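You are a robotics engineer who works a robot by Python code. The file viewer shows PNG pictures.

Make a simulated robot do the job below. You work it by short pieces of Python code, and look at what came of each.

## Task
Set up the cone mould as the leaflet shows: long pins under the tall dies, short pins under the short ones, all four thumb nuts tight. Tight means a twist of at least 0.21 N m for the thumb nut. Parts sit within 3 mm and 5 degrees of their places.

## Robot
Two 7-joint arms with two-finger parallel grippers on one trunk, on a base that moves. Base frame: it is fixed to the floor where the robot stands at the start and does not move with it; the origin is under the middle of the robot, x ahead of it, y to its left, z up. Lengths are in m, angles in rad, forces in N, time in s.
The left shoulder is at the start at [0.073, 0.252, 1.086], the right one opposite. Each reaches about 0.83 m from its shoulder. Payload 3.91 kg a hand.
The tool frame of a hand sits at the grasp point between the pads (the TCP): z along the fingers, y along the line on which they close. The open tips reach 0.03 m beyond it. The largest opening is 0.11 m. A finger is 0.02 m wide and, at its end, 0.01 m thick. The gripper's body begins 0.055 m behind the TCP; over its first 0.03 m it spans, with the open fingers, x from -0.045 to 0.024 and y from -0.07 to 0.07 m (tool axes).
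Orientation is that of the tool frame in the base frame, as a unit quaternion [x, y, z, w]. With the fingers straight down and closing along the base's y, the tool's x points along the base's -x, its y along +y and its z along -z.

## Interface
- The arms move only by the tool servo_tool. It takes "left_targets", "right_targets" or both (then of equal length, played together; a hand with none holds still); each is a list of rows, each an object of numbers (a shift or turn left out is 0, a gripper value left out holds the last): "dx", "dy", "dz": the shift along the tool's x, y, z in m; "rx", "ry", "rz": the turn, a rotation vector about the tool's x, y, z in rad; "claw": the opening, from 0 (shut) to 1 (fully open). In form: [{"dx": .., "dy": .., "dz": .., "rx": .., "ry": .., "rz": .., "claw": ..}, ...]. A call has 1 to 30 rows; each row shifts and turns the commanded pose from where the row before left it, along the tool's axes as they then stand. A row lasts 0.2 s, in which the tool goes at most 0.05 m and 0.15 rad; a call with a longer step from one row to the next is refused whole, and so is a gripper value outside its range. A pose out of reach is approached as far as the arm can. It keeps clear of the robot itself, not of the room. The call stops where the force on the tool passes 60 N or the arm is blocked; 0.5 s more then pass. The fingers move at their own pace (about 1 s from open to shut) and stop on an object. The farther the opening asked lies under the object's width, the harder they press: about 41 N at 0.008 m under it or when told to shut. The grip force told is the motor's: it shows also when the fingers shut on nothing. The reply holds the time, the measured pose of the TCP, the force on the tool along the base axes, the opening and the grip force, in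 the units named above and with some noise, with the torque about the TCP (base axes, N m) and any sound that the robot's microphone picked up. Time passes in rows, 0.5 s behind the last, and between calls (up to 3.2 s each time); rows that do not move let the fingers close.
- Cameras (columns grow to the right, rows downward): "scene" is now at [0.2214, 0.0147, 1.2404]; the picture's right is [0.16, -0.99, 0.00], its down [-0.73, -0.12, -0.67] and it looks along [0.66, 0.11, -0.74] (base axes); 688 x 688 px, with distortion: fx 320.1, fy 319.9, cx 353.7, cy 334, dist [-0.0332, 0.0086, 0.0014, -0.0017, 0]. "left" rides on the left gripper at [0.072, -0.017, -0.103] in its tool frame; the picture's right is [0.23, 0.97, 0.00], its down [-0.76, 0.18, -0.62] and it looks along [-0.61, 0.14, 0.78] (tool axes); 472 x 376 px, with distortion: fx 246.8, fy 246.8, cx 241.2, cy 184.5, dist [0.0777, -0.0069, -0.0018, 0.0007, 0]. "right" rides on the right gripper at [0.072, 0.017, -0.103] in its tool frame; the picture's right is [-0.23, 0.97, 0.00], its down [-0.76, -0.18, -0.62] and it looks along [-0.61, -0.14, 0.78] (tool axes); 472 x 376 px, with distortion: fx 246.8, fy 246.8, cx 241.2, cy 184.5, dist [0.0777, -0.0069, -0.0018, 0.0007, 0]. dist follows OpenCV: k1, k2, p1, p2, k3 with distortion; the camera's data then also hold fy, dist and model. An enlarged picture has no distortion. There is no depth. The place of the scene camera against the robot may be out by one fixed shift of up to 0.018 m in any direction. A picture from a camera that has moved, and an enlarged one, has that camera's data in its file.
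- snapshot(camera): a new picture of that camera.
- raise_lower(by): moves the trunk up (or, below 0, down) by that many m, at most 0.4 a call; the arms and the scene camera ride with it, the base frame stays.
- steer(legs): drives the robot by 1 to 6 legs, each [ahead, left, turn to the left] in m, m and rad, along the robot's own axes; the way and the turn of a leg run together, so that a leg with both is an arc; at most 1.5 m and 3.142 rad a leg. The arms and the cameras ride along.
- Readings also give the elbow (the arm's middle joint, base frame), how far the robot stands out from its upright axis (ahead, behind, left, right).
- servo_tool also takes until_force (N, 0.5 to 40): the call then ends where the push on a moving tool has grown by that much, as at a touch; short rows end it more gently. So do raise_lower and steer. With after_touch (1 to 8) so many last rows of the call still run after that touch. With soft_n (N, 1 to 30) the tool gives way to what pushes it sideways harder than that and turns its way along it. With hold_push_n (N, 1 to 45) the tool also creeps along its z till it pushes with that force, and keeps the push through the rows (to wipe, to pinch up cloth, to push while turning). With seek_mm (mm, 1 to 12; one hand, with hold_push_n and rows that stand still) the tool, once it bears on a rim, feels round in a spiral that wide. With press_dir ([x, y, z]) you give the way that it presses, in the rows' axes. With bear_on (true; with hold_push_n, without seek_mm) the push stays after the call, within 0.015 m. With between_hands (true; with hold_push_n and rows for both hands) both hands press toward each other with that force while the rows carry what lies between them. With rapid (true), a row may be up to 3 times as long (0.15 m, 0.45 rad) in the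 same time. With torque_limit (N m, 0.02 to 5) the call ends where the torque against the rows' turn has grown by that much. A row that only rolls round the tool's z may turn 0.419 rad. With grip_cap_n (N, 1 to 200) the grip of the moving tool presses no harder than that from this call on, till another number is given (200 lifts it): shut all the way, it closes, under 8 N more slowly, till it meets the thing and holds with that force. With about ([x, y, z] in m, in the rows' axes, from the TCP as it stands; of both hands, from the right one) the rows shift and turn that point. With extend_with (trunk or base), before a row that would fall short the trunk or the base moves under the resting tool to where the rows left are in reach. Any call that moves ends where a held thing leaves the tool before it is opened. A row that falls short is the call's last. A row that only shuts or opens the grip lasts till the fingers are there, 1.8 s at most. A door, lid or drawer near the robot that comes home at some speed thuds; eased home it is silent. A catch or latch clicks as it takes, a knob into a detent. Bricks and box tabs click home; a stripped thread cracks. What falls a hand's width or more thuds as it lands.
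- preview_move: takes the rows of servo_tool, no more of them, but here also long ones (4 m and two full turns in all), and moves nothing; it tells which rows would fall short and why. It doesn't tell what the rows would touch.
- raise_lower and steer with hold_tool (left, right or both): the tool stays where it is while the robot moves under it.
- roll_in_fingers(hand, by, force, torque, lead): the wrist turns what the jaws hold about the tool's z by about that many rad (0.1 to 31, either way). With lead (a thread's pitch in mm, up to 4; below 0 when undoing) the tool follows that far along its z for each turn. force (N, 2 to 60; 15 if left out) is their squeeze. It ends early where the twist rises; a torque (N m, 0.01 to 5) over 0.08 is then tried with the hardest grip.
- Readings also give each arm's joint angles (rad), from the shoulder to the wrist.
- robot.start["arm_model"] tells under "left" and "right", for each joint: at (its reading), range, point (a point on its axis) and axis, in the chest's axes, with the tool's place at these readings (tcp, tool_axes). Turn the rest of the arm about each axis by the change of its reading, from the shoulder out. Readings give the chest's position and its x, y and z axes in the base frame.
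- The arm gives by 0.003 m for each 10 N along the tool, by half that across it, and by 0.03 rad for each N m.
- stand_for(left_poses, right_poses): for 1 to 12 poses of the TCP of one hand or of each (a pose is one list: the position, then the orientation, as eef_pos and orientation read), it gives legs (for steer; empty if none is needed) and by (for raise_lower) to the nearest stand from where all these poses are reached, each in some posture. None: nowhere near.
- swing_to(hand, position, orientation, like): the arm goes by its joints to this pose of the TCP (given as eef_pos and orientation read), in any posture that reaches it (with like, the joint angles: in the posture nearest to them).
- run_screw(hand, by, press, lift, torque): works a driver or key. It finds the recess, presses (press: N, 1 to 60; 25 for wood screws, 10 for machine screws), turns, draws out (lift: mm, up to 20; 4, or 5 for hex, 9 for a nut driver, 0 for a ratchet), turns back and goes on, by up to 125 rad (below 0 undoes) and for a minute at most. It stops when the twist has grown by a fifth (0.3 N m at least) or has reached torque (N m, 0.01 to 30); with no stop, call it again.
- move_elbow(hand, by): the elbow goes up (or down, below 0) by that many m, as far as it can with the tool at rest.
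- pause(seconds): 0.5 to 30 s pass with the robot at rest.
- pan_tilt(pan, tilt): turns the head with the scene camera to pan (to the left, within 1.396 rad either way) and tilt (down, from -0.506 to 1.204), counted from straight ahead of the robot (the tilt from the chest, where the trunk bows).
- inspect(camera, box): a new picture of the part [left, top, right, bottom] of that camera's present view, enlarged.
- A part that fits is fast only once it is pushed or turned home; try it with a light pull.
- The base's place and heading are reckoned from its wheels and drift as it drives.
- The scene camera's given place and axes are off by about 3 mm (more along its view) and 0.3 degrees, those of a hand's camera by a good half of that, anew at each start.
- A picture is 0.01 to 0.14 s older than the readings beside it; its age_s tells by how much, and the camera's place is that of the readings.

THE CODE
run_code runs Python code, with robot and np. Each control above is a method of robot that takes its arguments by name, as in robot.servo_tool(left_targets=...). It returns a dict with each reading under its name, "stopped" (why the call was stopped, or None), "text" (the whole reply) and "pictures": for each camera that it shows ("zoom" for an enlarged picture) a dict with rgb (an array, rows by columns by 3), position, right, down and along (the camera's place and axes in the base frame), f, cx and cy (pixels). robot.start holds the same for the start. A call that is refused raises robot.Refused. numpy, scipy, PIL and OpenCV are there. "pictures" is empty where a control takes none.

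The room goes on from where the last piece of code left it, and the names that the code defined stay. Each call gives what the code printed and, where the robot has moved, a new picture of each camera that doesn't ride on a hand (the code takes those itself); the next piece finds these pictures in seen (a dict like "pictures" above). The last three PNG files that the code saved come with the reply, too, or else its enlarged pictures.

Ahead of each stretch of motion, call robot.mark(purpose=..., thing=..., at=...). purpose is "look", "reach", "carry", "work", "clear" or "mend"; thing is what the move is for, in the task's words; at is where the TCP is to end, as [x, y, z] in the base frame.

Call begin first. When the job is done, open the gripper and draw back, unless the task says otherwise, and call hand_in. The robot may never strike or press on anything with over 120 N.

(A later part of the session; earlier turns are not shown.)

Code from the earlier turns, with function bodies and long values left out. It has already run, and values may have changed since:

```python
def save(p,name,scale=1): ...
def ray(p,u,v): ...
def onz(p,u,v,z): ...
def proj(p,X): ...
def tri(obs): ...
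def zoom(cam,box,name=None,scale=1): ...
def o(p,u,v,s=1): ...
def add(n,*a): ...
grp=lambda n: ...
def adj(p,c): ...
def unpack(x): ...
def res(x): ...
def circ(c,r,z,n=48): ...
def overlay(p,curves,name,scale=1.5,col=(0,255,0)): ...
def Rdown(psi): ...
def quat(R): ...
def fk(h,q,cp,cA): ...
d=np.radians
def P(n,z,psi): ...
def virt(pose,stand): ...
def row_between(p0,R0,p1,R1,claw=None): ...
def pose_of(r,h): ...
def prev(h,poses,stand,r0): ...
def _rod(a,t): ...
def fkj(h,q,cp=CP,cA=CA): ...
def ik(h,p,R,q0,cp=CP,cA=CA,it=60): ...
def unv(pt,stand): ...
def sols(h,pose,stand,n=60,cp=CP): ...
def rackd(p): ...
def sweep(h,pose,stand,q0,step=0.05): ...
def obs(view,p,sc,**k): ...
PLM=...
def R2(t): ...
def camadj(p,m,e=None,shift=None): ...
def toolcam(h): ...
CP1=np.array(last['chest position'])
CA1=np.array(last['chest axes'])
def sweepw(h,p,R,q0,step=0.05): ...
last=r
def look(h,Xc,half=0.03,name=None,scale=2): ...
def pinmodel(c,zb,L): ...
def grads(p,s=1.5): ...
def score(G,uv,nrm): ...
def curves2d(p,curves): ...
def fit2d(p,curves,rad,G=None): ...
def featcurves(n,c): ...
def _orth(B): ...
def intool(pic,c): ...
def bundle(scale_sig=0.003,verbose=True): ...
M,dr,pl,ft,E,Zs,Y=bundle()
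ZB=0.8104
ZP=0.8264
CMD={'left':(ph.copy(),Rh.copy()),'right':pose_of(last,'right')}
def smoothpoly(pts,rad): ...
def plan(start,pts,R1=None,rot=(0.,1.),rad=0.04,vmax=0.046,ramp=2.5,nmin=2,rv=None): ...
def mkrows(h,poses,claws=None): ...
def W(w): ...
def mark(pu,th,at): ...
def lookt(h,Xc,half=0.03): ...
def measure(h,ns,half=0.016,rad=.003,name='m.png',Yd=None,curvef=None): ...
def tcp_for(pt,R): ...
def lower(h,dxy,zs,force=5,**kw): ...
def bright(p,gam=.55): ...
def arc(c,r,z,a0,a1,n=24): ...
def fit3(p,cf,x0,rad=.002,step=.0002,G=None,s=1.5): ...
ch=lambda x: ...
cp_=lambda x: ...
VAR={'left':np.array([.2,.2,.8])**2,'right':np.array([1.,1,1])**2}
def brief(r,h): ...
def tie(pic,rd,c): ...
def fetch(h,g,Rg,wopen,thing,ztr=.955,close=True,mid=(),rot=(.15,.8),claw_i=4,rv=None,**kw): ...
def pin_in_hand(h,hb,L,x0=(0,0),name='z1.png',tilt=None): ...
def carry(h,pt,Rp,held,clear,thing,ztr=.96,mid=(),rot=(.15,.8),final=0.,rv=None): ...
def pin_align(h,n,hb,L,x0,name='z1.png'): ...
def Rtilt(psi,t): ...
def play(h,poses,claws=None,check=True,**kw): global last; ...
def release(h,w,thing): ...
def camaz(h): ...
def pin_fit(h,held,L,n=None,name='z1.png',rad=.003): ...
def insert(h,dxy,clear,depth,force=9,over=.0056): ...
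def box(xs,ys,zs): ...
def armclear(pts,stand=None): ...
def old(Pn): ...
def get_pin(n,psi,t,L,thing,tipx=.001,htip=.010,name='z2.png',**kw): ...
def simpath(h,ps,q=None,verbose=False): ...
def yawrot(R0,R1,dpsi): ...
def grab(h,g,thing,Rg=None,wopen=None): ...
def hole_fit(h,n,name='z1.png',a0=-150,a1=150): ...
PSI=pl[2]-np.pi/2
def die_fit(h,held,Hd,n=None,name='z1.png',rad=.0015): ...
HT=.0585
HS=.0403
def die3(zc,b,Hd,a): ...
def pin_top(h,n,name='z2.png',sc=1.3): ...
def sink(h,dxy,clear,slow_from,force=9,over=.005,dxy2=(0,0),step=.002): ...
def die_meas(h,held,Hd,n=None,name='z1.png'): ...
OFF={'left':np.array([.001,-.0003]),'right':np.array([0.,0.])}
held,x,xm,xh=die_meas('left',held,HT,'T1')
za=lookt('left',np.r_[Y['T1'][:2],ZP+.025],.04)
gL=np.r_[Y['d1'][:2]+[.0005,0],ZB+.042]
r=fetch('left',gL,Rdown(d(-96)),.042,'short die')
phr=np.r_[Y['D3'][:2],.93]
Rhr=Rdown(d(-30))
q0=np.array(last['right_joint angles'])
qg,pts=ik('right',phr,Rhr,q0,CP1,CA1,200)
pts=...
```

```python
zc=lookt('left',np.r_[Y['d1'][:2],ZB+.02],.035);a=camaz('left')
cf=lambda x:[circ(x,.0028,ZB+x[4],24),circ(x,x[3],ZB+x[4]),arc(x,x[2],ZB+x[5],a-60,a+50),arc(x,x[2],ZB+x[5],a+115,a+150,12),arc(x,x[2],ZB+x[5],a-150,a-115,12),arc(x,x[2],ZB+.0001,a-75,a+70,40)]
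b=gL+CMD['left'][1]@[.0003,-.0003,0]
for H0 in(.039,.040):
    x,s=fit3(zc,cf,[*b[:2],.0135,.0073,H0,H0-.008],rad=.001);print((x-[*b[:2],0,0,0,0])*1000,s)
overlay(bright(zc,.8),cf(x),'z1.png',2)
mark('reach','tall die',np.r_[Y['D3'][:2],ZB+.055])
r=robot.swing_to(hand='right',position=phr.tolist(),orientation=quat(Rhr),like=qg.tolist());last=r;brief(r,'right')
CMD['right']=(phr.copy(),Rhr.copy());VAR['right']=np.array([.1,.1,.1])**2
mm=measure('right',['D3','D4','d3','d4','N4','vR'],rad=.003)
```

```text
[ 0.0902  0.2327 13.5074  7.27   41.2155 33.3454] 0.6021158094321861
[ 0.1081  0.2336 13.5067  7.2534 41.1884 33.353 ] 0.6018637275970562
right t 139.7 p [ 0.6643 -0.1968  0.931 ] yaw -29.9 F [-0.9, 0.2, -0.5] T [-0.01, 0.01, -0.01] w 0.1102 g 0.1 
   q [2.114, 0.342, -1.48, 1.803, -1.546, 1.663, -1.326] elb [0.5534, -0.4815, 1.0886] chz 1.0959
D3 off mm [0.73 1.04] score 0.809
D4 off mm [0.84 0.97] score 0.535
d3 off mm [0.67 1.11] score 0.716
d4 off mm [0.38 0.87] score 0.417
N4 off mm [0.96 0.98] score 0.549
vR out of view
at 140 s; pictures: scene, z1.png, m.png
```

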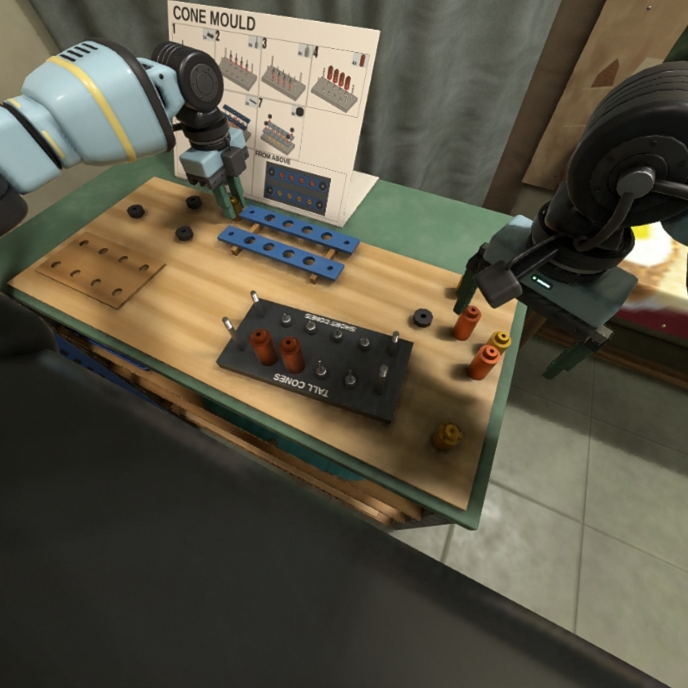

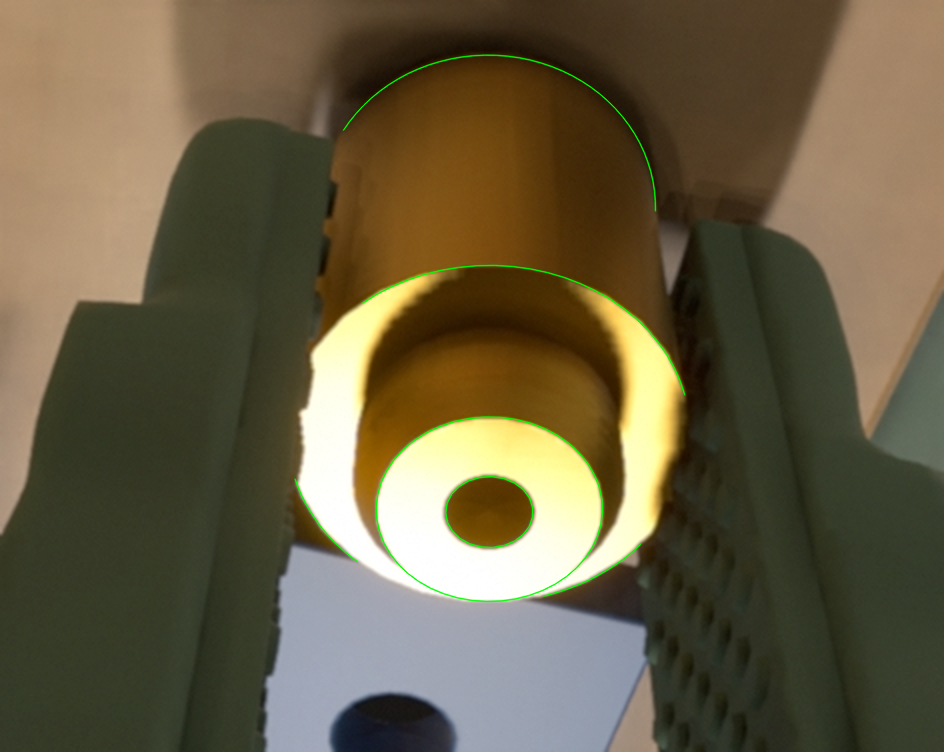

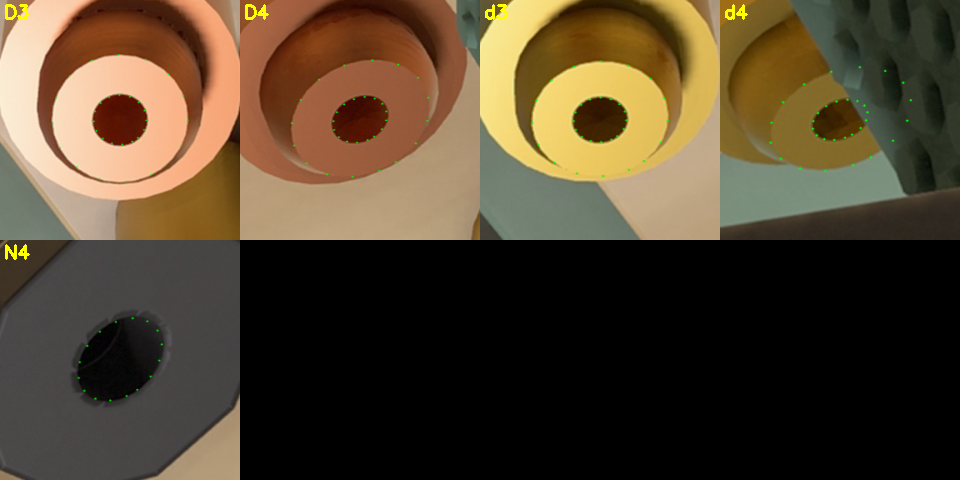

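```python
HT=.059;HS=.041
def die3(zc,b,Hd,a):
    cf=lambda x:[circ(x,.0028,x[2]+Hd,24),circ(x,.00725,x[2]+Hd),arc(x,.0135,x[2]+Hd-.008,a-50,a+50),arc(x,.0135,x[2]+Hd-.008,a+120,a+150,12),arc(x,.0135,x[2]+Hd-.008,a-150,a-120,12),arc(x,.0135,x[2]+.0001,a-70,a+70,40)]
    G=grads(zc);best=None
    for dz in(-.002,-.001,0,.001):
        x,s=fit3(zc,cf,b+[0,0,dz],rad=.0014,G=G)
        if best is None or s>best[1]: best=(x,s)
    return best[0],best[1],cf
OFF['right']=np.array([.0007,.0006]);OFF['left']=np.array([.0012,-.0002])
g=np.r_[mm['D3']['pos'][:2],ZB+.055]
r=grab('right',g,'tall die',wopen=.044);assert .023<r['right_gripper_width']<.028 and not r['stopped']
held=die_meas('right',np.array([0,0,.055]),HT,name='z2.png')
r=carry('right',np.r_[Y['T2'][:2]+OFF['right'],ZP],Rdown(PSI),held,.066,'tall die',ztr=.97)
held,x,xm,xh=die_meas('right',held,HT,'T2')
```

```text
right t 141.6 p [ 0.6672 -0.1948  0.8642] yaw -29.9 F [0.6, 0.6, 0.0] T [-0.01, -0.02, 0.03] w 0.0261 g 41.5 
   q [2.011, 0.34, -1.553, 1.798, -1.665, 1.578, -1.333] elb [0.5513, -0.4817, 1.0557] chz 1.0959
   rows 7 meas-cmd mm [ 1.2  0.2 -1.2] mrad [-2.4 -1.4  1.6]
die in tool [-0.25 -0.02 55.56] 0.44
right t 145.0 p [0.5952 0.01   0.9465] yaw -93.2 F [-0.5, 0.0, -3.1] T [-0.03, 0.04, 0.01] w 0.0261 g 41.0 
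   q [2.215, -0.22, -1.504, 1.552, -1.468, 1.618, 0.093] elb [0.5751, -0.2979, 1.1204] chz 1.0952
   rows 16 meas-cmd mm [ 0.5  0.3 -1.5] mrad [-2.8  0.1  0.3]
die in tool [ 0.34  0.09 54.75] 0.52
rel. Y: die [0.85 1.19] pin top [0.72 0.55] 0.41 | hole [0.14 0.8 ] 0.56
at 145 s; pictures: scene, z2.png, z1.png
```

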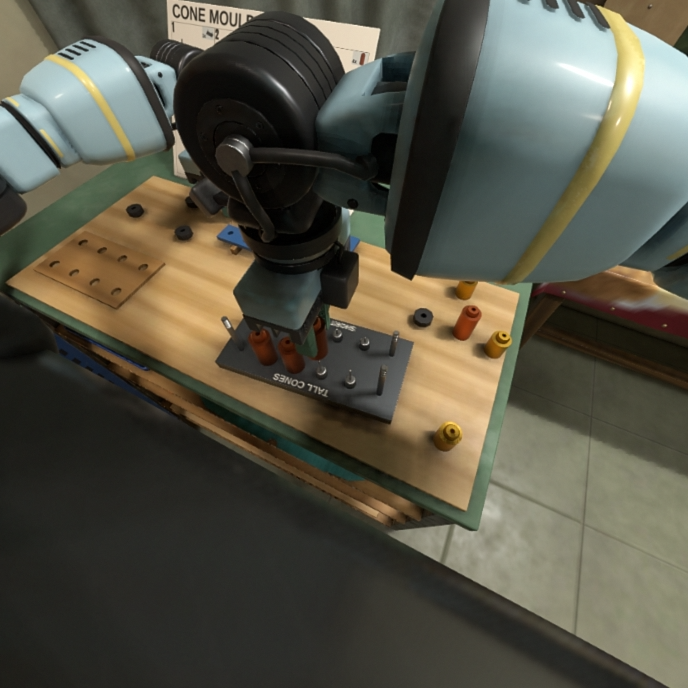

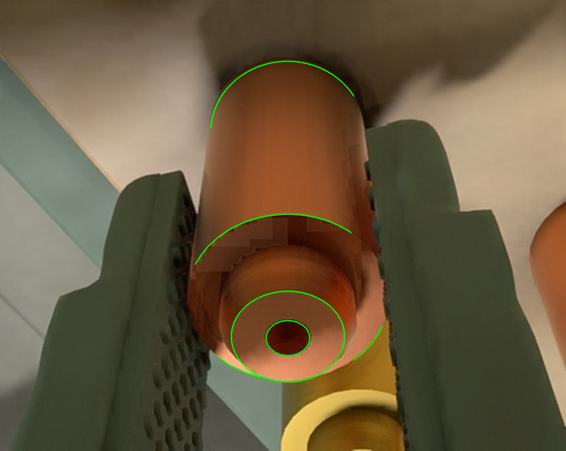

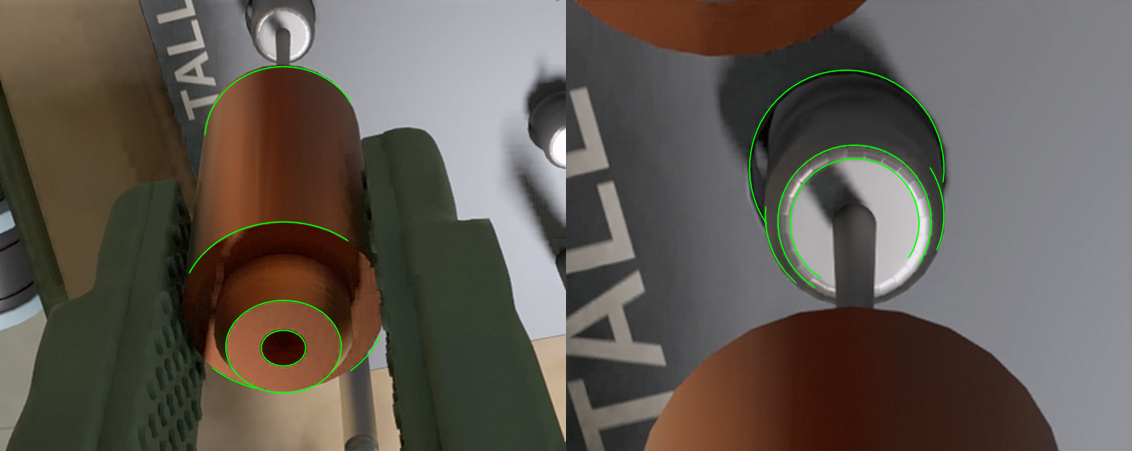

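```python
def seat_die(h,x,xm,xh):
    aim=.6*xm+.4*xh;r=sink(h,aim-x[:2],x[2]-ZP,.015,dxy2=xh-aim,over=.007)
    left=(CMD[h][0]+CMD[h][1]@held)[2]-ZP;assert left<.003,left
seat_die('right',x,xm,xh)
release('right',.038,'tall die')
g=np.r_[mm['D4']['pos'][:2],ZB+.055]
r=fetch('right',g,Rdown(d(-88)),.042,'tall die',ztr=.96);assert .023<r['right_gripper_width']<.028 and not r['stopped']
held=die_meas('right',np.array([0,0,.055]),HT,name='z2.png')
r=carry('right',np.r_[Y['T3'][:2]+OFF['right'],ZP],Rdown(PSI),held,.066,'tall die',ztr=.972)
held,x,xm,xh=die_meas('right',held,HT,'T3')
```

```text
right t 149.7 p [0.594  0.0089 0.8833] yaw -93.1 F [-1.0, -0.9, -0.8] T [-0.02, -0.01, -0.03] w 0.0261 g 40.6 
   q [2.119, -0.218, -1.613, 1.567, -1.562, 1.529, 0.101] elb [0.5778, -0.2973, 1.0873] chz 1.0952
   >> stopped in row 21 (right hand): the force on the tool changed by as much as was asked; the commanded pose now lies on the row's line, as far along as the tool got
   height left 2.1 mm
right t 150.2 p [0.594  0.0089 0.8833] yaw -93.1 F [-0.6, -0.6, 0.4] T [0.0, 0.0, 0.0] w 0.0381 g 0.1 
   q [2.119, -0.218, -1.613, 1.567, -1.562, 1.529, 0.101] elb [0.5778, -0.2973, 1.0873] chz 1.0953
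   rows 1 meas-cmd mm [-0.  -0.4  0. ] mrad [-5.7  0.2  1.7]
right t 153.5 p [ 0.7254 -0.1666  0.8647] yaw -87.9 F [-1.2, 0.3, 0.5] T [0.0, -0.03, 0.0] w 0.0264 g 41.4 
   q [2.056, 0.187, -1.592, 1.494, -1.621, 1.538, -0.469] elb [0.5667, -0.4363, 1.0659] chz 1.0952
   rows 13 meas-cmd mm [ 0.4  0.7 -0.7] mrad [-1.4 -1.4  1.9]
die in tool [-0.9  -0.03 55.02] 0.43
right t 155.8 p [ 0.5923 -0.0297  0.9475] yaw -93.1 F [-0.1, 1.1, -1.5] T [0.0, 0.0, 0.04] w 0.0264 g 41.0 
   q [2.192, -0.103, -1.504, 1.689, -1.477, 1.62, 0.108] elb [0.5801, -0.3354, 1.1191] chz 1.0995
   rows 10 meas-cmd mm [-0.3 -0.   0.1] mrad [-4.3 -1.3  1.7]
die in tool [-0.34  0.09 54.33] 0.53
rel. Y: die [0.84 1.15] pin top [ 1.51 -0.  ] 0.4 | hole [0.85 0.27] 0.59
at 156 s; pictures: scene, z2.png, z1.png
```

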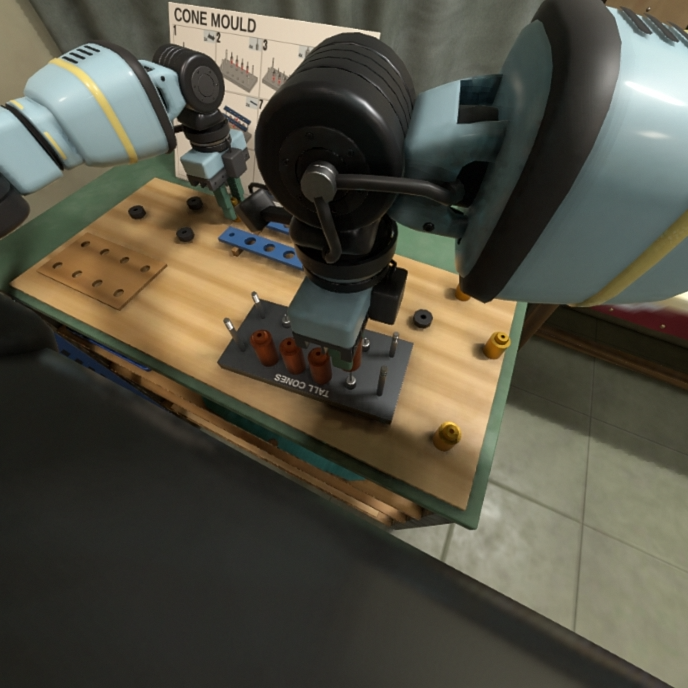

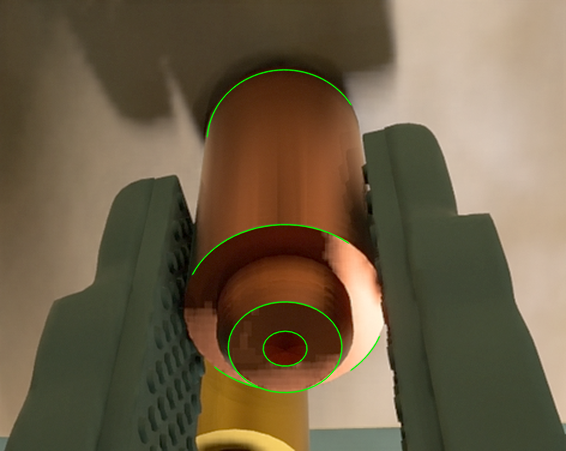

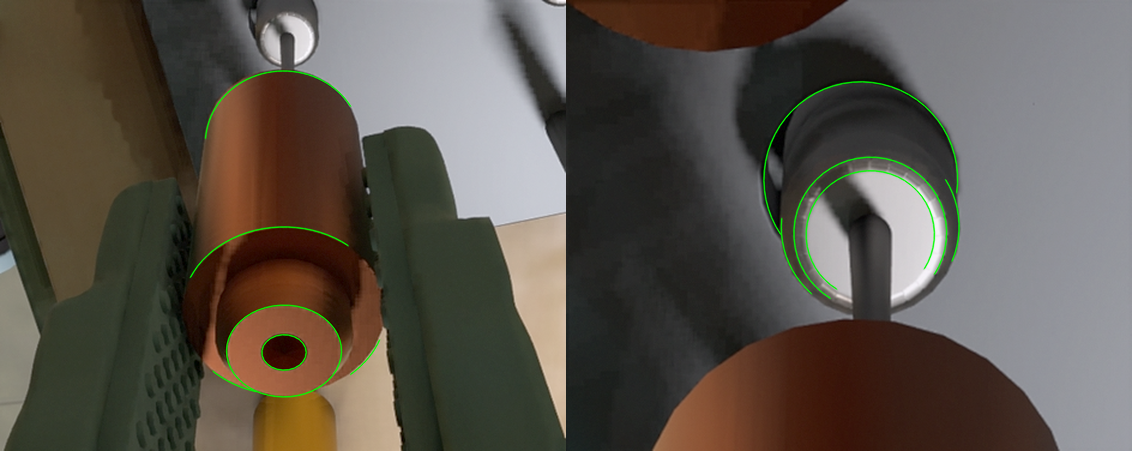

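```python
seat_die('right',x,xm,xh)
release('right',.038,'tall die')
def get_die(n,psi,off=(.0006,.0008)):
    g=np.r_[Y[n][:2]+off,ZB+.042]
    r=fetch('right',g,Rdown(d(psi)),.042,'short die',ztr=.958);assert .023<r['right_gripper_width']<.028 and not r['stopped']
    return die_meas('right',np.array([0,0,.042]),HS,name='z2.png')
held=get_die('d4',-80)
r=carry('right',np.r_[Y['S1'][:2]+OFF['right'],ZP],Rdown(PSI),held,.060,'short die',ztr=.96)
held,x,xm,xh=die_meas('right',held,HS,'S1')
```

```text
right t 160.4 p [ 0.5921 -0.0297  0.8827] yaw -93.1 F [0.4, 0.1, -1.6] T [-0.02, -0.02, 0.02] w 0.0264 g 40.6 
   q [2.094, -0.098, -1.613, 1.703, -1.587, 1.534, 0.113] elb [0.5817, -0.3369, 1.0845] chz 1.0995
   >> stopped in row 21 (right hand): the force on the tool changed by as much as was asked; the commanded pose now lies on the row's line, as far along as the tool got
   height left 2.0 mm
right t 161.0 p [ 0.5921 -0.0297  0.8829] yaw -93.1 F [-0.5, 0.8, 0.0] T [-0.01, 0.03, -0.03] w 0.0371 g 0.1 
   q [2.094, -0.098, -1.613, 1.702, -1.587, 1.534, 0.113] elb [0.5817, -0.3369, 1.0845] chz 1.0995
   rows 1 meas-cmd mm [-0.5  0.8  0.2] mrad [-1.5 -1.4  1.7]
right t 164.4 p [ 0.8037 -0.1622  0.852 ] yaw -79.9 F [-0.8, 0.5, 0.0] T [0.03, 0.0, 0.02] w 0.0257 g 41.0 
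   q [2.023, 0.003, -1.592, 1.018, -1.628, 1.513, -0.901] elb [0.5784, -0.3708, 1.0622] chz 1.0995
   rows 14 meas-cmd mm [-0.1  1.1 -0.4] mrad [-1.3 -1.5  1.2]
die in tool [-1.12 -0.06 43.14] 0.43
Traceback (most recent call last):
  File "code68", line 9, in <module>
    r=carry('right',np.r_[Y['S1'][:2]+OFF['right'],ZP],Rdown(PSI),held,.060,'short die',ztr=.96)
  File "code37", line 5, in carry
    mark('carry',thing,hov-[0,0,clear+final]);return play(h,ps)
                                                     ~~~~^^^^^^
  File "code41", line 8, in play
    if 'every row is in reach' not in pv['text']: raise RuntimeError(pv['text'])
                                                  ^^^^^^^^^^^^^^^^^^^^^^^^^^^^^^
RuntimeError: right hand would fall short: row 9, 10 (row 9: the arm would meet the robot's body; short by 0.032 m and 0.017 rad; no clear posture reaches the last pose from here; it does with the base 0.071 m ahead and 0.071 to the left; it does with the tool turned by [0.262, -0.017, 0.0] rad about the base axes; with extend_with the robot looks for a place from which the rows are in reach)
at 164 s; pictures: scene, z2.png
```

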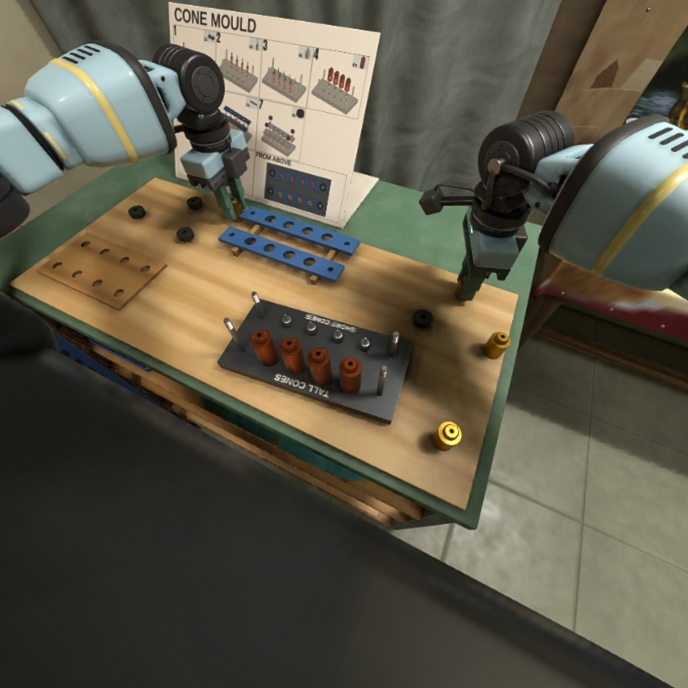

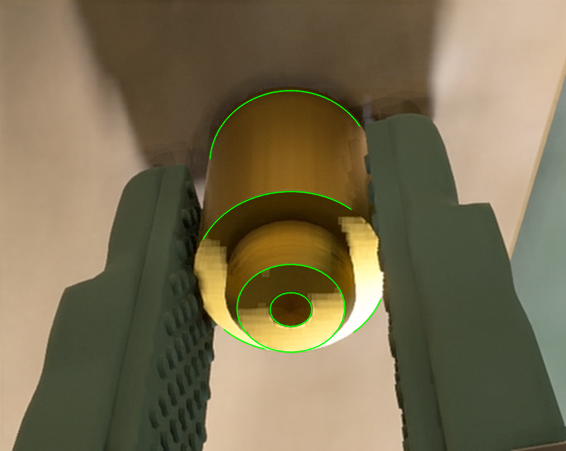

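```python
def pv(h,ps): print(robot.preview_move(**{h+'_targets':mkrows(h,ps)})['text'])
Rq=Rdown(PSI);hov=np.r_[Y['S2'][:2]+OFF['right'],ZP+.06]-Rq@held;p0=CMD['right'][0]
ps=plan(CMD['right'],[np.r_[p0[:2],.96],np.r_[hov[:2],.96],hov],Rq,rot=(.15,.8),ramp=3.5)
t=robot.preview_move(right_targets=mkrows('right',ps+[(hov-[0,0,.065],Rq)]))['text'];print(t)
if 'every row' in t:
    r=carry('right',np.r_[Y['S2'][:2]+OFF['right'],ZP],Rq,held,.060,'short die',ztr=.96)
    held,x,xm,xh=die_meas('right',held,HS,'S2')
```

```text
every row is in reach
right t 166.9 p [0.654  0.0066 0.929 ] yaw -93.1 F [0.4, -0.8, -0.8] T [0.01, -0.01, 0.02] w 0.0257 g 41.6 
   q [2.147, -0.241, -1.524, 1.339, -1.538, 1.614, -0.105] elb [0.5751, -0.2921, 1.1019] chz 1.0995
   rows 11 meas-cmd mm [-0.8 -0.6 -0.5] mrad [1.5 1.4 1.7]
die in tool [-0.2   0.13 41.94] 0.54
rel. Y: die [0.92 1.49] pin top [ 1.88 -0.47] 0.4 | hole [ 1.5  -0.64] 0.57
at 167 s; pictures: scene, z1.png
```

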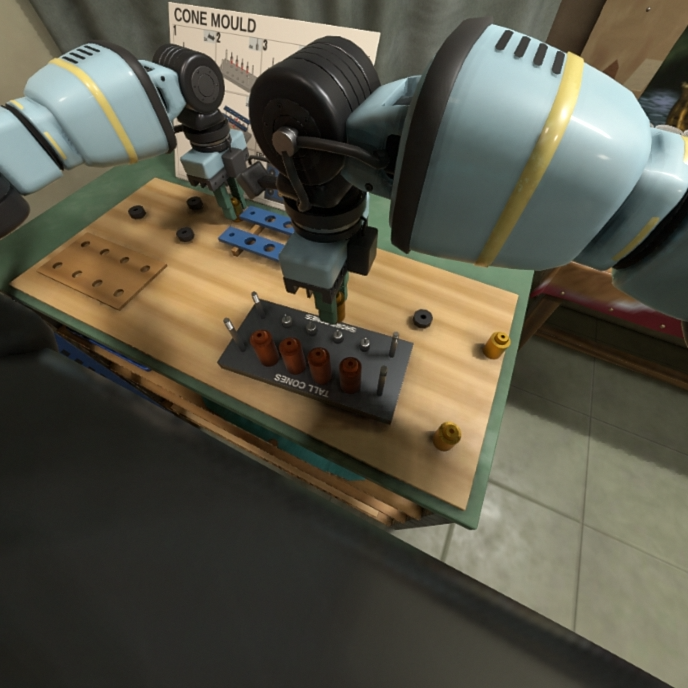

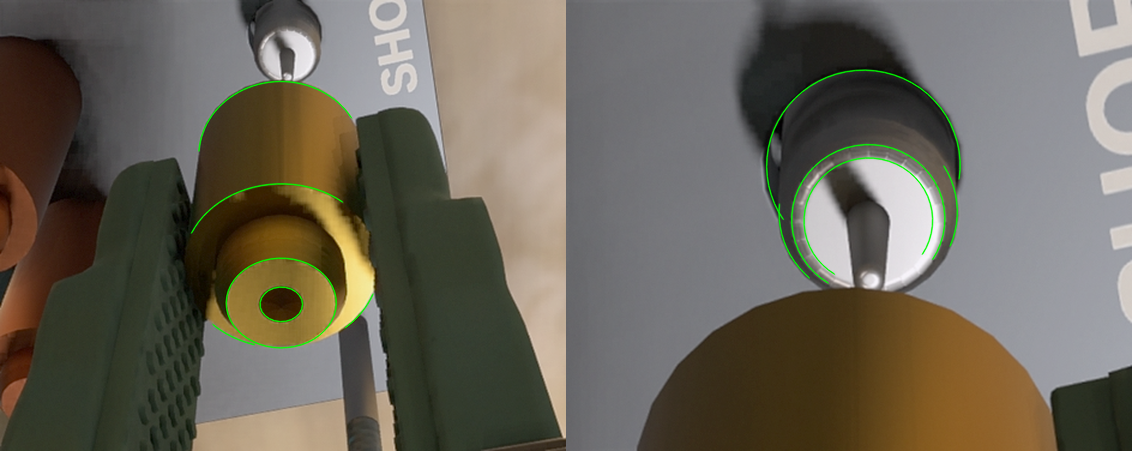

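```python
seat_die('right',x,xm,xh)
release('right',.037,'short die')
held=get_die('d3',-85,off=(.0007,.0005))
OFF['right']=np.array([.001,-.0003])
r=carry('right',np.r_[Y['S3'][:2]+OFF['right'],ZP],Rdown(PSI),held,.060,'short die',ztr=.96)
held,x,xm,xh=die_meas('right',held,HS,'S3')
```

```text
right t 171.6 p [0.6545 0.006  0.8708] yaw -93.1 F [-0.3, -0.2, 0.4] T [0.03, 0.01, -0.01] w 0.0257 g 41.2 
   q [2.054, -0.234, -1.609, 1.342, -1.609, 1.532, -0.108] elb [0.5781, -0.2935, 1.0733] chz 1.0995
   >> stopped in row 21 (right hand): the force on the tool changed by as much as was asked; the commanded pose now lies on the row's line, as far along as the tool got
   height left 2.5 mm
right t 172.2 p [0.6553 0.004  0.8709] yaw -93.1 F [0.5, 0.3, 0.3] T [0.0, 0.04, 0.04] w 0.0368 g 0.0 
   q [2.054, -0.23, -1.609, 1.346, -1.609, 1.531, -0.108] elb [0.5791, -0.2978, 1.0731] chz 1.0995
   rows 1 meas-cmd mm [-0.  -1.   0.1] mrad [ 2.8 -0.1  1.7]
right t 175.4 p [ 0.7074 -0.2158  0.8525] yaw -85.2 F [0.4, 0.4, 0.8] T [0.0, -0.01, 0.02] w 0.0247 g 40.5 
   q [1.995, 0.344, -1.573, 1.641, -1.674, 1.538, -0.525] elb [0.5494, -0.4817, 1.0538] chz 1.0995
   rows 14 meas-cmd mm [0.5 0.2 0.1] mrad [ 2.8  0.1 -3.8]
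die in tool [-0.76 -0.11 43.18] 0.42
right t 177.9 p [ 0.6528 -0.0328  0.9284] yaw -93.1 F [-0.1, 0.1, -1.2] T [-0.02, 0.0, -0.02] w 0.0241 g 40.8 
   q [2.122, -0.113, -1.517, 1.489, -1.553, 1.623, -0.084] elb [0.5779, -0.3303, 1.1005] chz 1.1028
   rows 10 meas-cmd mm [-0.1  1.2 -1.2] mrad [ 1.4 -1.5  1.7]
die in tool [ 0.09  0.11 41.98] 0.53
rel. Y: die [1.26 0.58] pin top [ 1.76 -1.37] 0.38 | hole [ 1.28 -1.1 ] 0.58
at 178 s; pictures: scene, z2.png, z1.png
```

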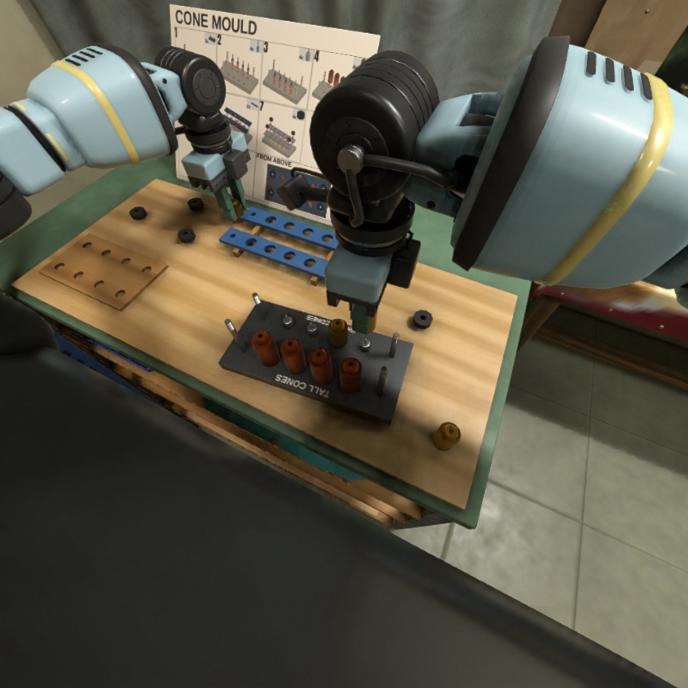

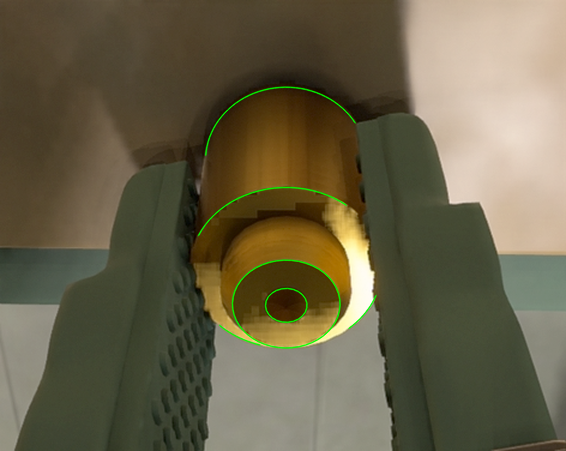

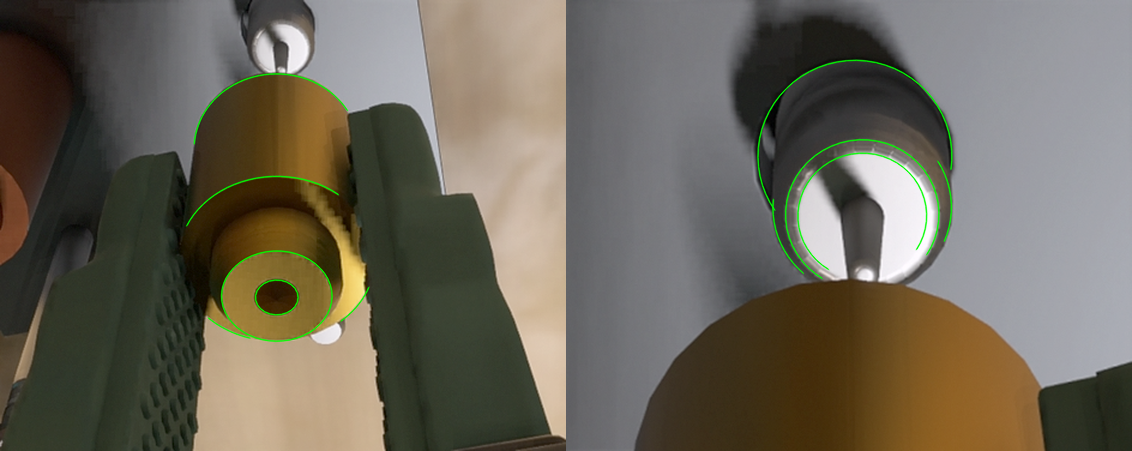

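```python
seat_die('right',x,xm+[0,.0004],xh+[0,.0004])
release('right',.037,'short die')
p0=CMD['right'][0];park=np.array([.74,-.29,.96]);mark('clear','short die',park)
r=play('right',plan(CMD['right'],[np.r_[p0[:2],.96],park],ramp=3))
held=np.array([.0004,-.0001,.042])
r=carry('left',np.r_[Y['S0'][:2]+OFF['left'],ZP],Rdown(PSI),held,.060,'short die',ztr=.96)
held,x,xm,xh=die_meas('left',held,HS,'S0')
```

```text
right t 182.3 p [ 0.6529 -0.0352  0.8704] yaw -93.1 F [-0.2, 0.9, 1.1] T [-0.01, 0.01, -0.02] w 0.0241 g 40.8 
   q [2.035, -0.108, -1.599, 1.489, -1.635, 1.543, -0.087] elb [0.5815, -0.3361, 1.0679] chz 1.1027
   >> stopped in row 20 (right hand): the force on the tool changed by as much as was asked; the commanded pose now lies on the row's line, as far along as the tool got
   height left 2.0 mm
right t 182.9 p [ 0.6529 -0.0353  0.8704] yaw -93.1 F [-0.4, -0.3, -0.2] T [0.05, 0.02, -0.02] w 0.0366 g 0.1 
   q [2.033, -0.108, -1.599, 1.489, -1.635, 1.543, -0.087] elb [0.5789, -0.3346, 1.0669] chz 1.1028
   rows 1 meas-cmd mm [-0. -0.  0.] mrad [ 1.4 -1.5  1.7]
right t 185.5 p [ 0.7406 -0.2886  0.9589] yaw -93.1 F [0.4, -0.1, -0.2] T [0.0, 0.0, 0.01] w 0.0366 g 0.0 
   q [2.149, 0.456, -1.436, 1.548, -1.538, 1.721, -0.588] elb [0.5328, -0.5147, 1.0988] chz 1.0958
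   rows 11 meas-cmd mm [ 0.6  1.4 -1.1] mrad [ 4.2 -1.5  1.7]
left t 188.3 p [0.6595 0.0854 0.927 ] yaw -93.5 F [0.8, -0.1, -1.1] T [0.0, 0.01, 0.01] w 0.0255 g 40.8 
   q [1.955, 0.998, -1.279, 2.236, 1.606, -1.747, -0.232] elb [0.5759, 0.379, 1.0608] chz 1.0953
   rows 13 meas-cmd mm [-0.2  0.6 -1.4] mrad [-1.5 -1.4 -5.4]
die in tool [ 0.62 -0.29 41.33] 0.65
rel. Y: die [1.02 0.06] pin top [ 2.09 -1.73] 0.4 | hole [ 1.5  -0.94] 0.5
at 188 s; pictures: scene, z1.png
```

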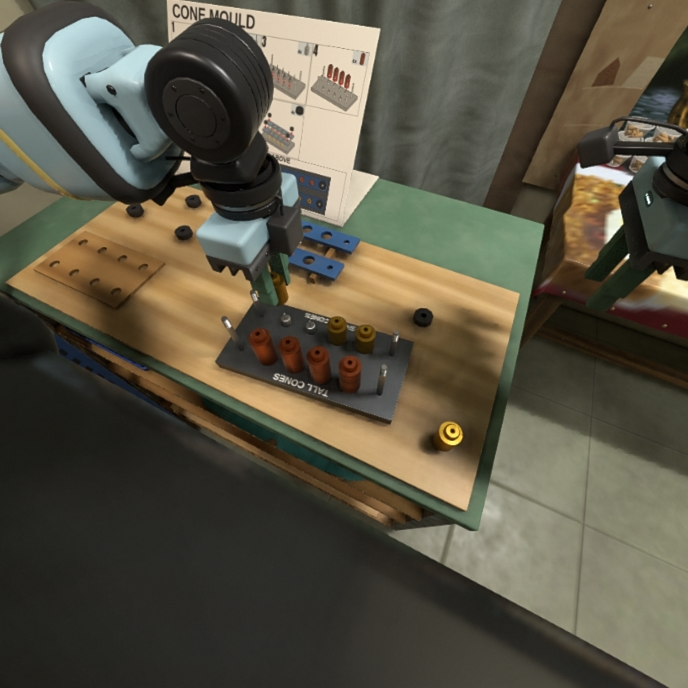

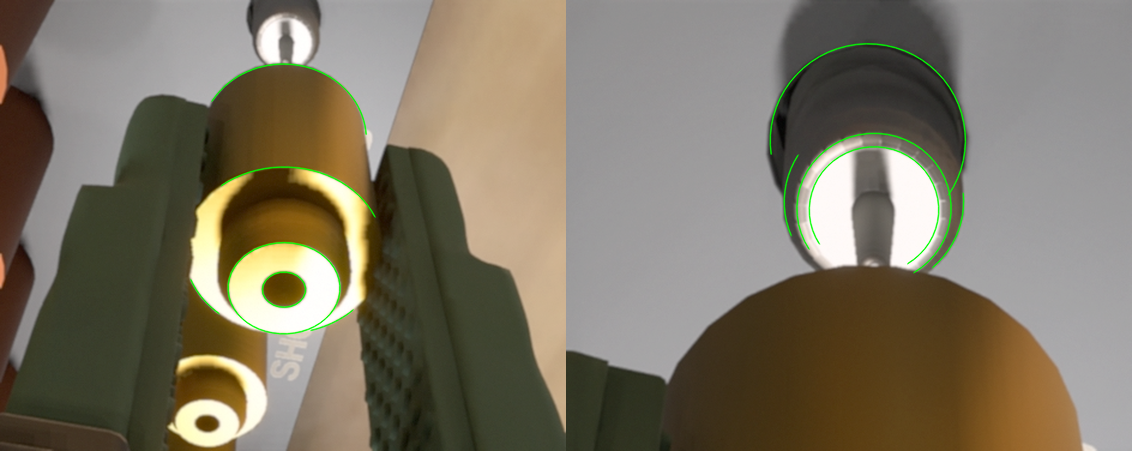

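```python
seat_die('left',x,xm+[0,.0003],xh+[0,.0003])
release('left',.037,'short die')
g=np.r_[Y['d2'][:2]+[.001,0],ZB+.042]
r=fetch('left',g,Rdown(d(-105)),.043,'short die',ztr=.96);assert .023<r['left_gripper_width']<.028 and not r['stopped']
held=die_meas('left',np.array([0,0,.042]),HS,name='z2.png')
OFF['left']=np.array([.0014,-.0005])
r=carry('left',np.r_[Y['S1'][:2]+OFF['left'],ZP],Rdown(PSI),held,.060,'short die',ztr=.965)
held,x,xm,xh=die_meas('left',held,HS,'S1')
```

```text
left t 192.8 p [0.6613 0.0839 0.8705] yaw -93.5 F [-0.2, 1.3, -0.4] T [0.03, -0.01, 0.02] w 0.0255 g 41.2 
   q [1.834, 1.002, -1.339, 2.232, 1.454, -1.658, -0.253] elb [0.5718, 0.378, 1.0375] chz 1.0953
   >> stopped in row 20 (left hand): the force on the tool changed by as much as was asked; the commanded pose now lies on the row's line, as far along as the tool got
   height left 2.8 mm
left t 193.4 p [0.6613 0.084  0.8705] yaw -93.5 F [0.8, -0.2, -0.2] T [0.02, -0.01, -0.01] w 0.0365 g 0.1 
   q [1.834, 1.002, -1.339, 2.232, 1.454, -1.658, -0.253] elb [0.5718, 0.378, 1.0375] chz 1.0953
   rows 1 meas-cmd mm [ 1.1 -0.1  0. ] mrad [-1.5 -1.4 -5.4]
left t 197.1 p [ 0.5574 -0.162   0.8528] yaw -105.3 F [0.8, -0.6, 0.9] T [-0.05, 0.0, 0.03] w 0.0243 g 40.7 
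   q [1.957, 0.187, -1.574, 2.035, 1.417, -1.607, 0.18] elb [0.6637, 0.1286, 1.0351] chz 1.0959
   rows 15 meas-cmd mm [-1.   0.9  0.4] mrad [-3.5 -5.2 -4.8]
die in tool [ 0.02 -0.17 41.92] 0.52
left t 199.9 p [0.6572 0.0443 0.9267] yaw -93.2 F [0.0, 0.3, -1.0] T [0.02, -0.04, 0.01] w 0.0243 g 41.0 
   q [2.056, 0.878, -1.407, 2.201, 1.621, -1.693, -0.134] elb [0.6048, 0.3464, 1.0815] chz 1.0954
   rows 12 meas-cmd mm [-0.5 -0.6 -1.6] mrad [-1.3  4.3 -1.1]
die in tool [ 0.32 -0.34 41.56] 0.6
rel. Y: die [ 1.22 -0.22] pin top [1.88 0.1 ] 0.36 | hole [ 1.18 -0.38] 0.48
at 200 s; pictures: scene, z2.png, z1.png
```

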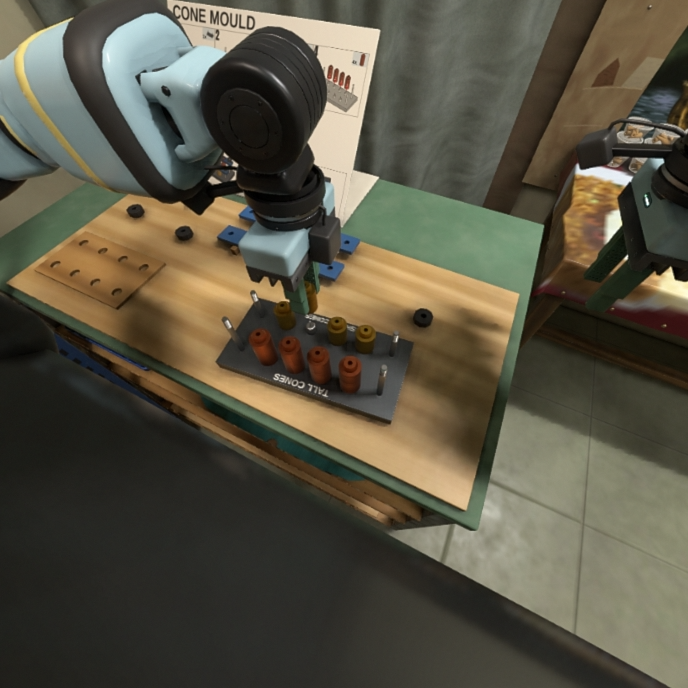

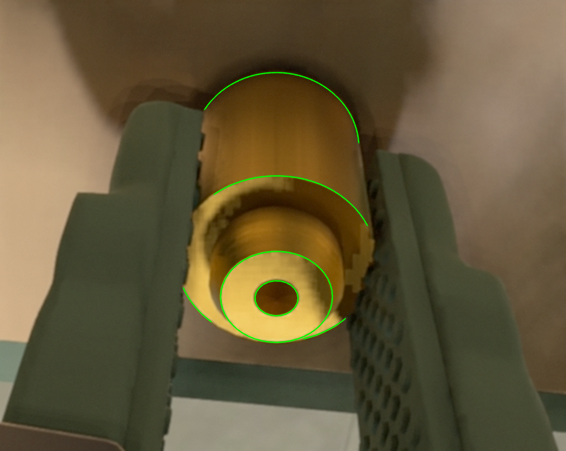

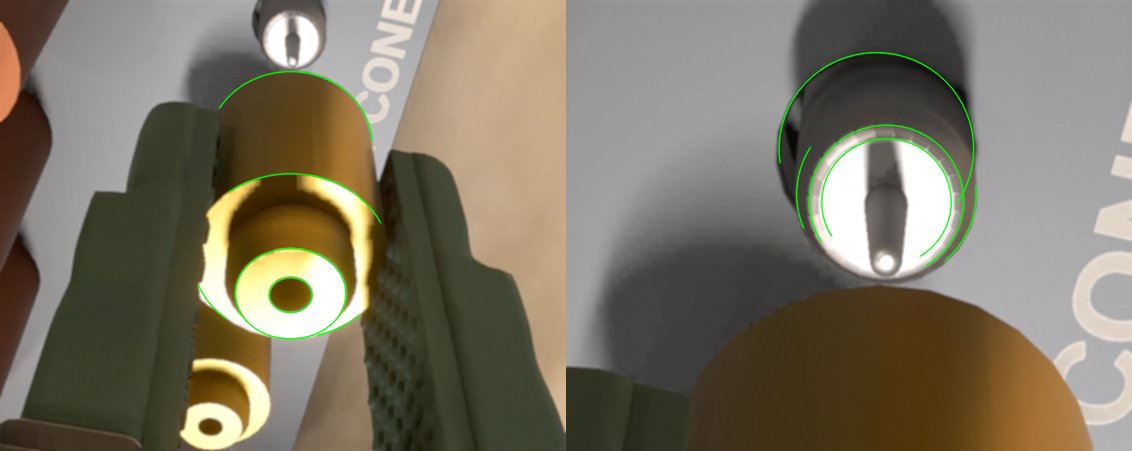

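```python
aim=.6*xm+.4*xh;r=sink('left',aim-x[:2]+[0,.0002],x[2]-ZP,.015,dxy2=xh-aim,over=.007)
assert (CMD['left'][0]+CMD['left'][1]@held)[2]-ZP<.004
release('left',.037,'short die')
def barpose(a,b): v=Y[a][:2]-Y[b][:2];return (Y[a][:2]+Y[b][:2])/2,np.arctan2(v[1],v[0])-np.pi/2
c1,t1=barpose('B1L','B1R');print(c1,np.degrees(t1))
Rg=Rdown(t1-np.pi/2);p0=CMD['left'][0];gh=np.r_[c1+[.0008,-.0003],.885]
mark('reach','bar',np.r_[c1,.85])
r=play('left',plan(CMD['left'],[np.r_[p0[:2],.95],np.r_[gh[:2],.935],gh],Rg,rot=(.2,.8),ramp=3),{4:W(.052)})
def barcurves(x,zt,holes=(.06,.02,-.02),ends=(),span=(-.035,.07)):
    c=x[:2];Rr=R2(x[2]*10);cur=[circ(c+Rr@[0,y],.0101,zt) for y in holes]+[circ(c+Rr@[0,y],.0051,zt,24) for y in ends]
    for s in(-1,1):
        for a,b in ((span[0],-.02),(.02,span[1])):
            if b>a: cur.append(np.c_[c+np.c_[np.full(30,s*.018),np.linspace(a,b,30)]@Rr.T,np.full(30,zt)])
    return cur
za=lookt('left',np.r_[c1+[0,.02],.831],.075)
xb,s=fit3(za,lambda x:barcurves(x,.8308),[*c1,t1/10],rad=.002);print((xb[:2]-c1)*1000,(xb[2]*10-t1)*1000,s)
overlay(za,barcurves(xb,.8308),'z1.png',2)
def plate_scene(name='z2.png',box=(205,270,425,430),dies=True):
    z=camadj(zoom('scene',box),M['s']);G=grads(z,1.)
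    def cf(x):
        Rr=R2(x[2]*10);P=lambda a:x[:2]+Rr@np.array(a);cur=[]
        for n in('uL','uR','vL','vR'): cur.append(circ(P(PLM[n]),.0029,Zs[n[0]],24))
        cs=[(-.06,.1255),(-.06,-.1255),(.06,-.1255),(.06,.1255)]
        for i in range(4): cur.append(np.c_[np.linspace(P(cs[i]),P(cs[(i+1)%4]),30)[2:-2],np.full(26,ZP)])
        return cur
    x,s=fit3(z,cf,[pl[0],pl[1],pl[2]/10],rad=.003,G=G);print('plate shift',((x[:2]-pl[:2])*1000).round(2),'mrad %.1f'%((x[2]*10-pl[2])*1000),round(s,2));cur=cf(x)
    if dies:
      for n in PLM:
        if n[0] in'TS':
            c=x[:2]+R2(x[2]*10)@np.array(PLM[n]);zt=ZP+(.0585 if n[0]=='T' else .0405);f=lambda y:[circ(y,.0028,zt,24),circ(y,.00725,zt)]
            y,s=fit3(z,f,c,rad=.003,G=G);print(n,((y-c)*1000).round(1),round(s,2),end=' | ');cur+=f(y)
    overlay(bright(z,.7),cur,name,1.5);return x,z
_=plate_scene()
```

```text
left t 204.1 p [0.6572 0.0456 0.8701] yaw -93.2 F [0.4, -0.8, 0.0] T [0.0, 0.02, -0.02] w 0.0243 g 41.2 
   q [1.953, 0.887, -1.487, 2.203, 1.475, -1.6, -0.147] elb [0.6036, 0.3514, 1.0513] chz 1.0977
   >> stopped in row 18 (left hand): the force on the tool changed by as much as was asked; the commanded pose now lies on the row's line, as far along as the tool got
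   height left 2.1 mm
left t 204.7 p [0.6572 0.0456 0.8701] yaw -93.2 F [0.5, 0.6, -1.3] T [-0.04, 0.0, 0.04] w 0.0367 g 0.2 
   q [1.953, 0.887, -1.487, 2.203, 1.475, -1.6, -0.147] elb [0.6036, 0.3514, 1.0513] chz 1.0977
   rows 1 meas-cmd mm [-0.5  0.7  0. ] mrad [ 0.1  2.8 -1.1]
[0.7942 0.1561] -9.314205318111858
left t 207.0 p [0.7945 0.1565 0.8857] yaw -99.3 F [-0.2, -0.7, -0.4] T [0.02, -0.03, 0.01] w 0.0526 g 0.0 
   q [1.957, 0.995, -1.414, 1.723, 1.497, -1.611, -0.846] elb [0.5774, 0.3791, 1.0646] chz 1.0982
   rows 10 meas-cmd mm [-0.5  0.7  0.7] mrad [-4.6 -3.9 -0.3]
[ 0.6103 -0.6547] 2.5444739819860116 0.4706087809946526
plate shift [0.47 0.12] mrad -0.5 0.42
T0 [ 0.6 -0.4] 0.48 | T1 [ 2.1 -0.5] 0.48 | T2 [0.3 0.7] 0.49 | T3 [ 0.2 -0.1] 0.55 | S0 [2.2 0.3] 0.58 | S1 [1.7 0.9] 0.57 | S2 [1.5 0.1] 0.56 | S3 [ 1.4 -0.3] 0.55 |
at 207 s; pictures: scene, z1.png, z2.png
```

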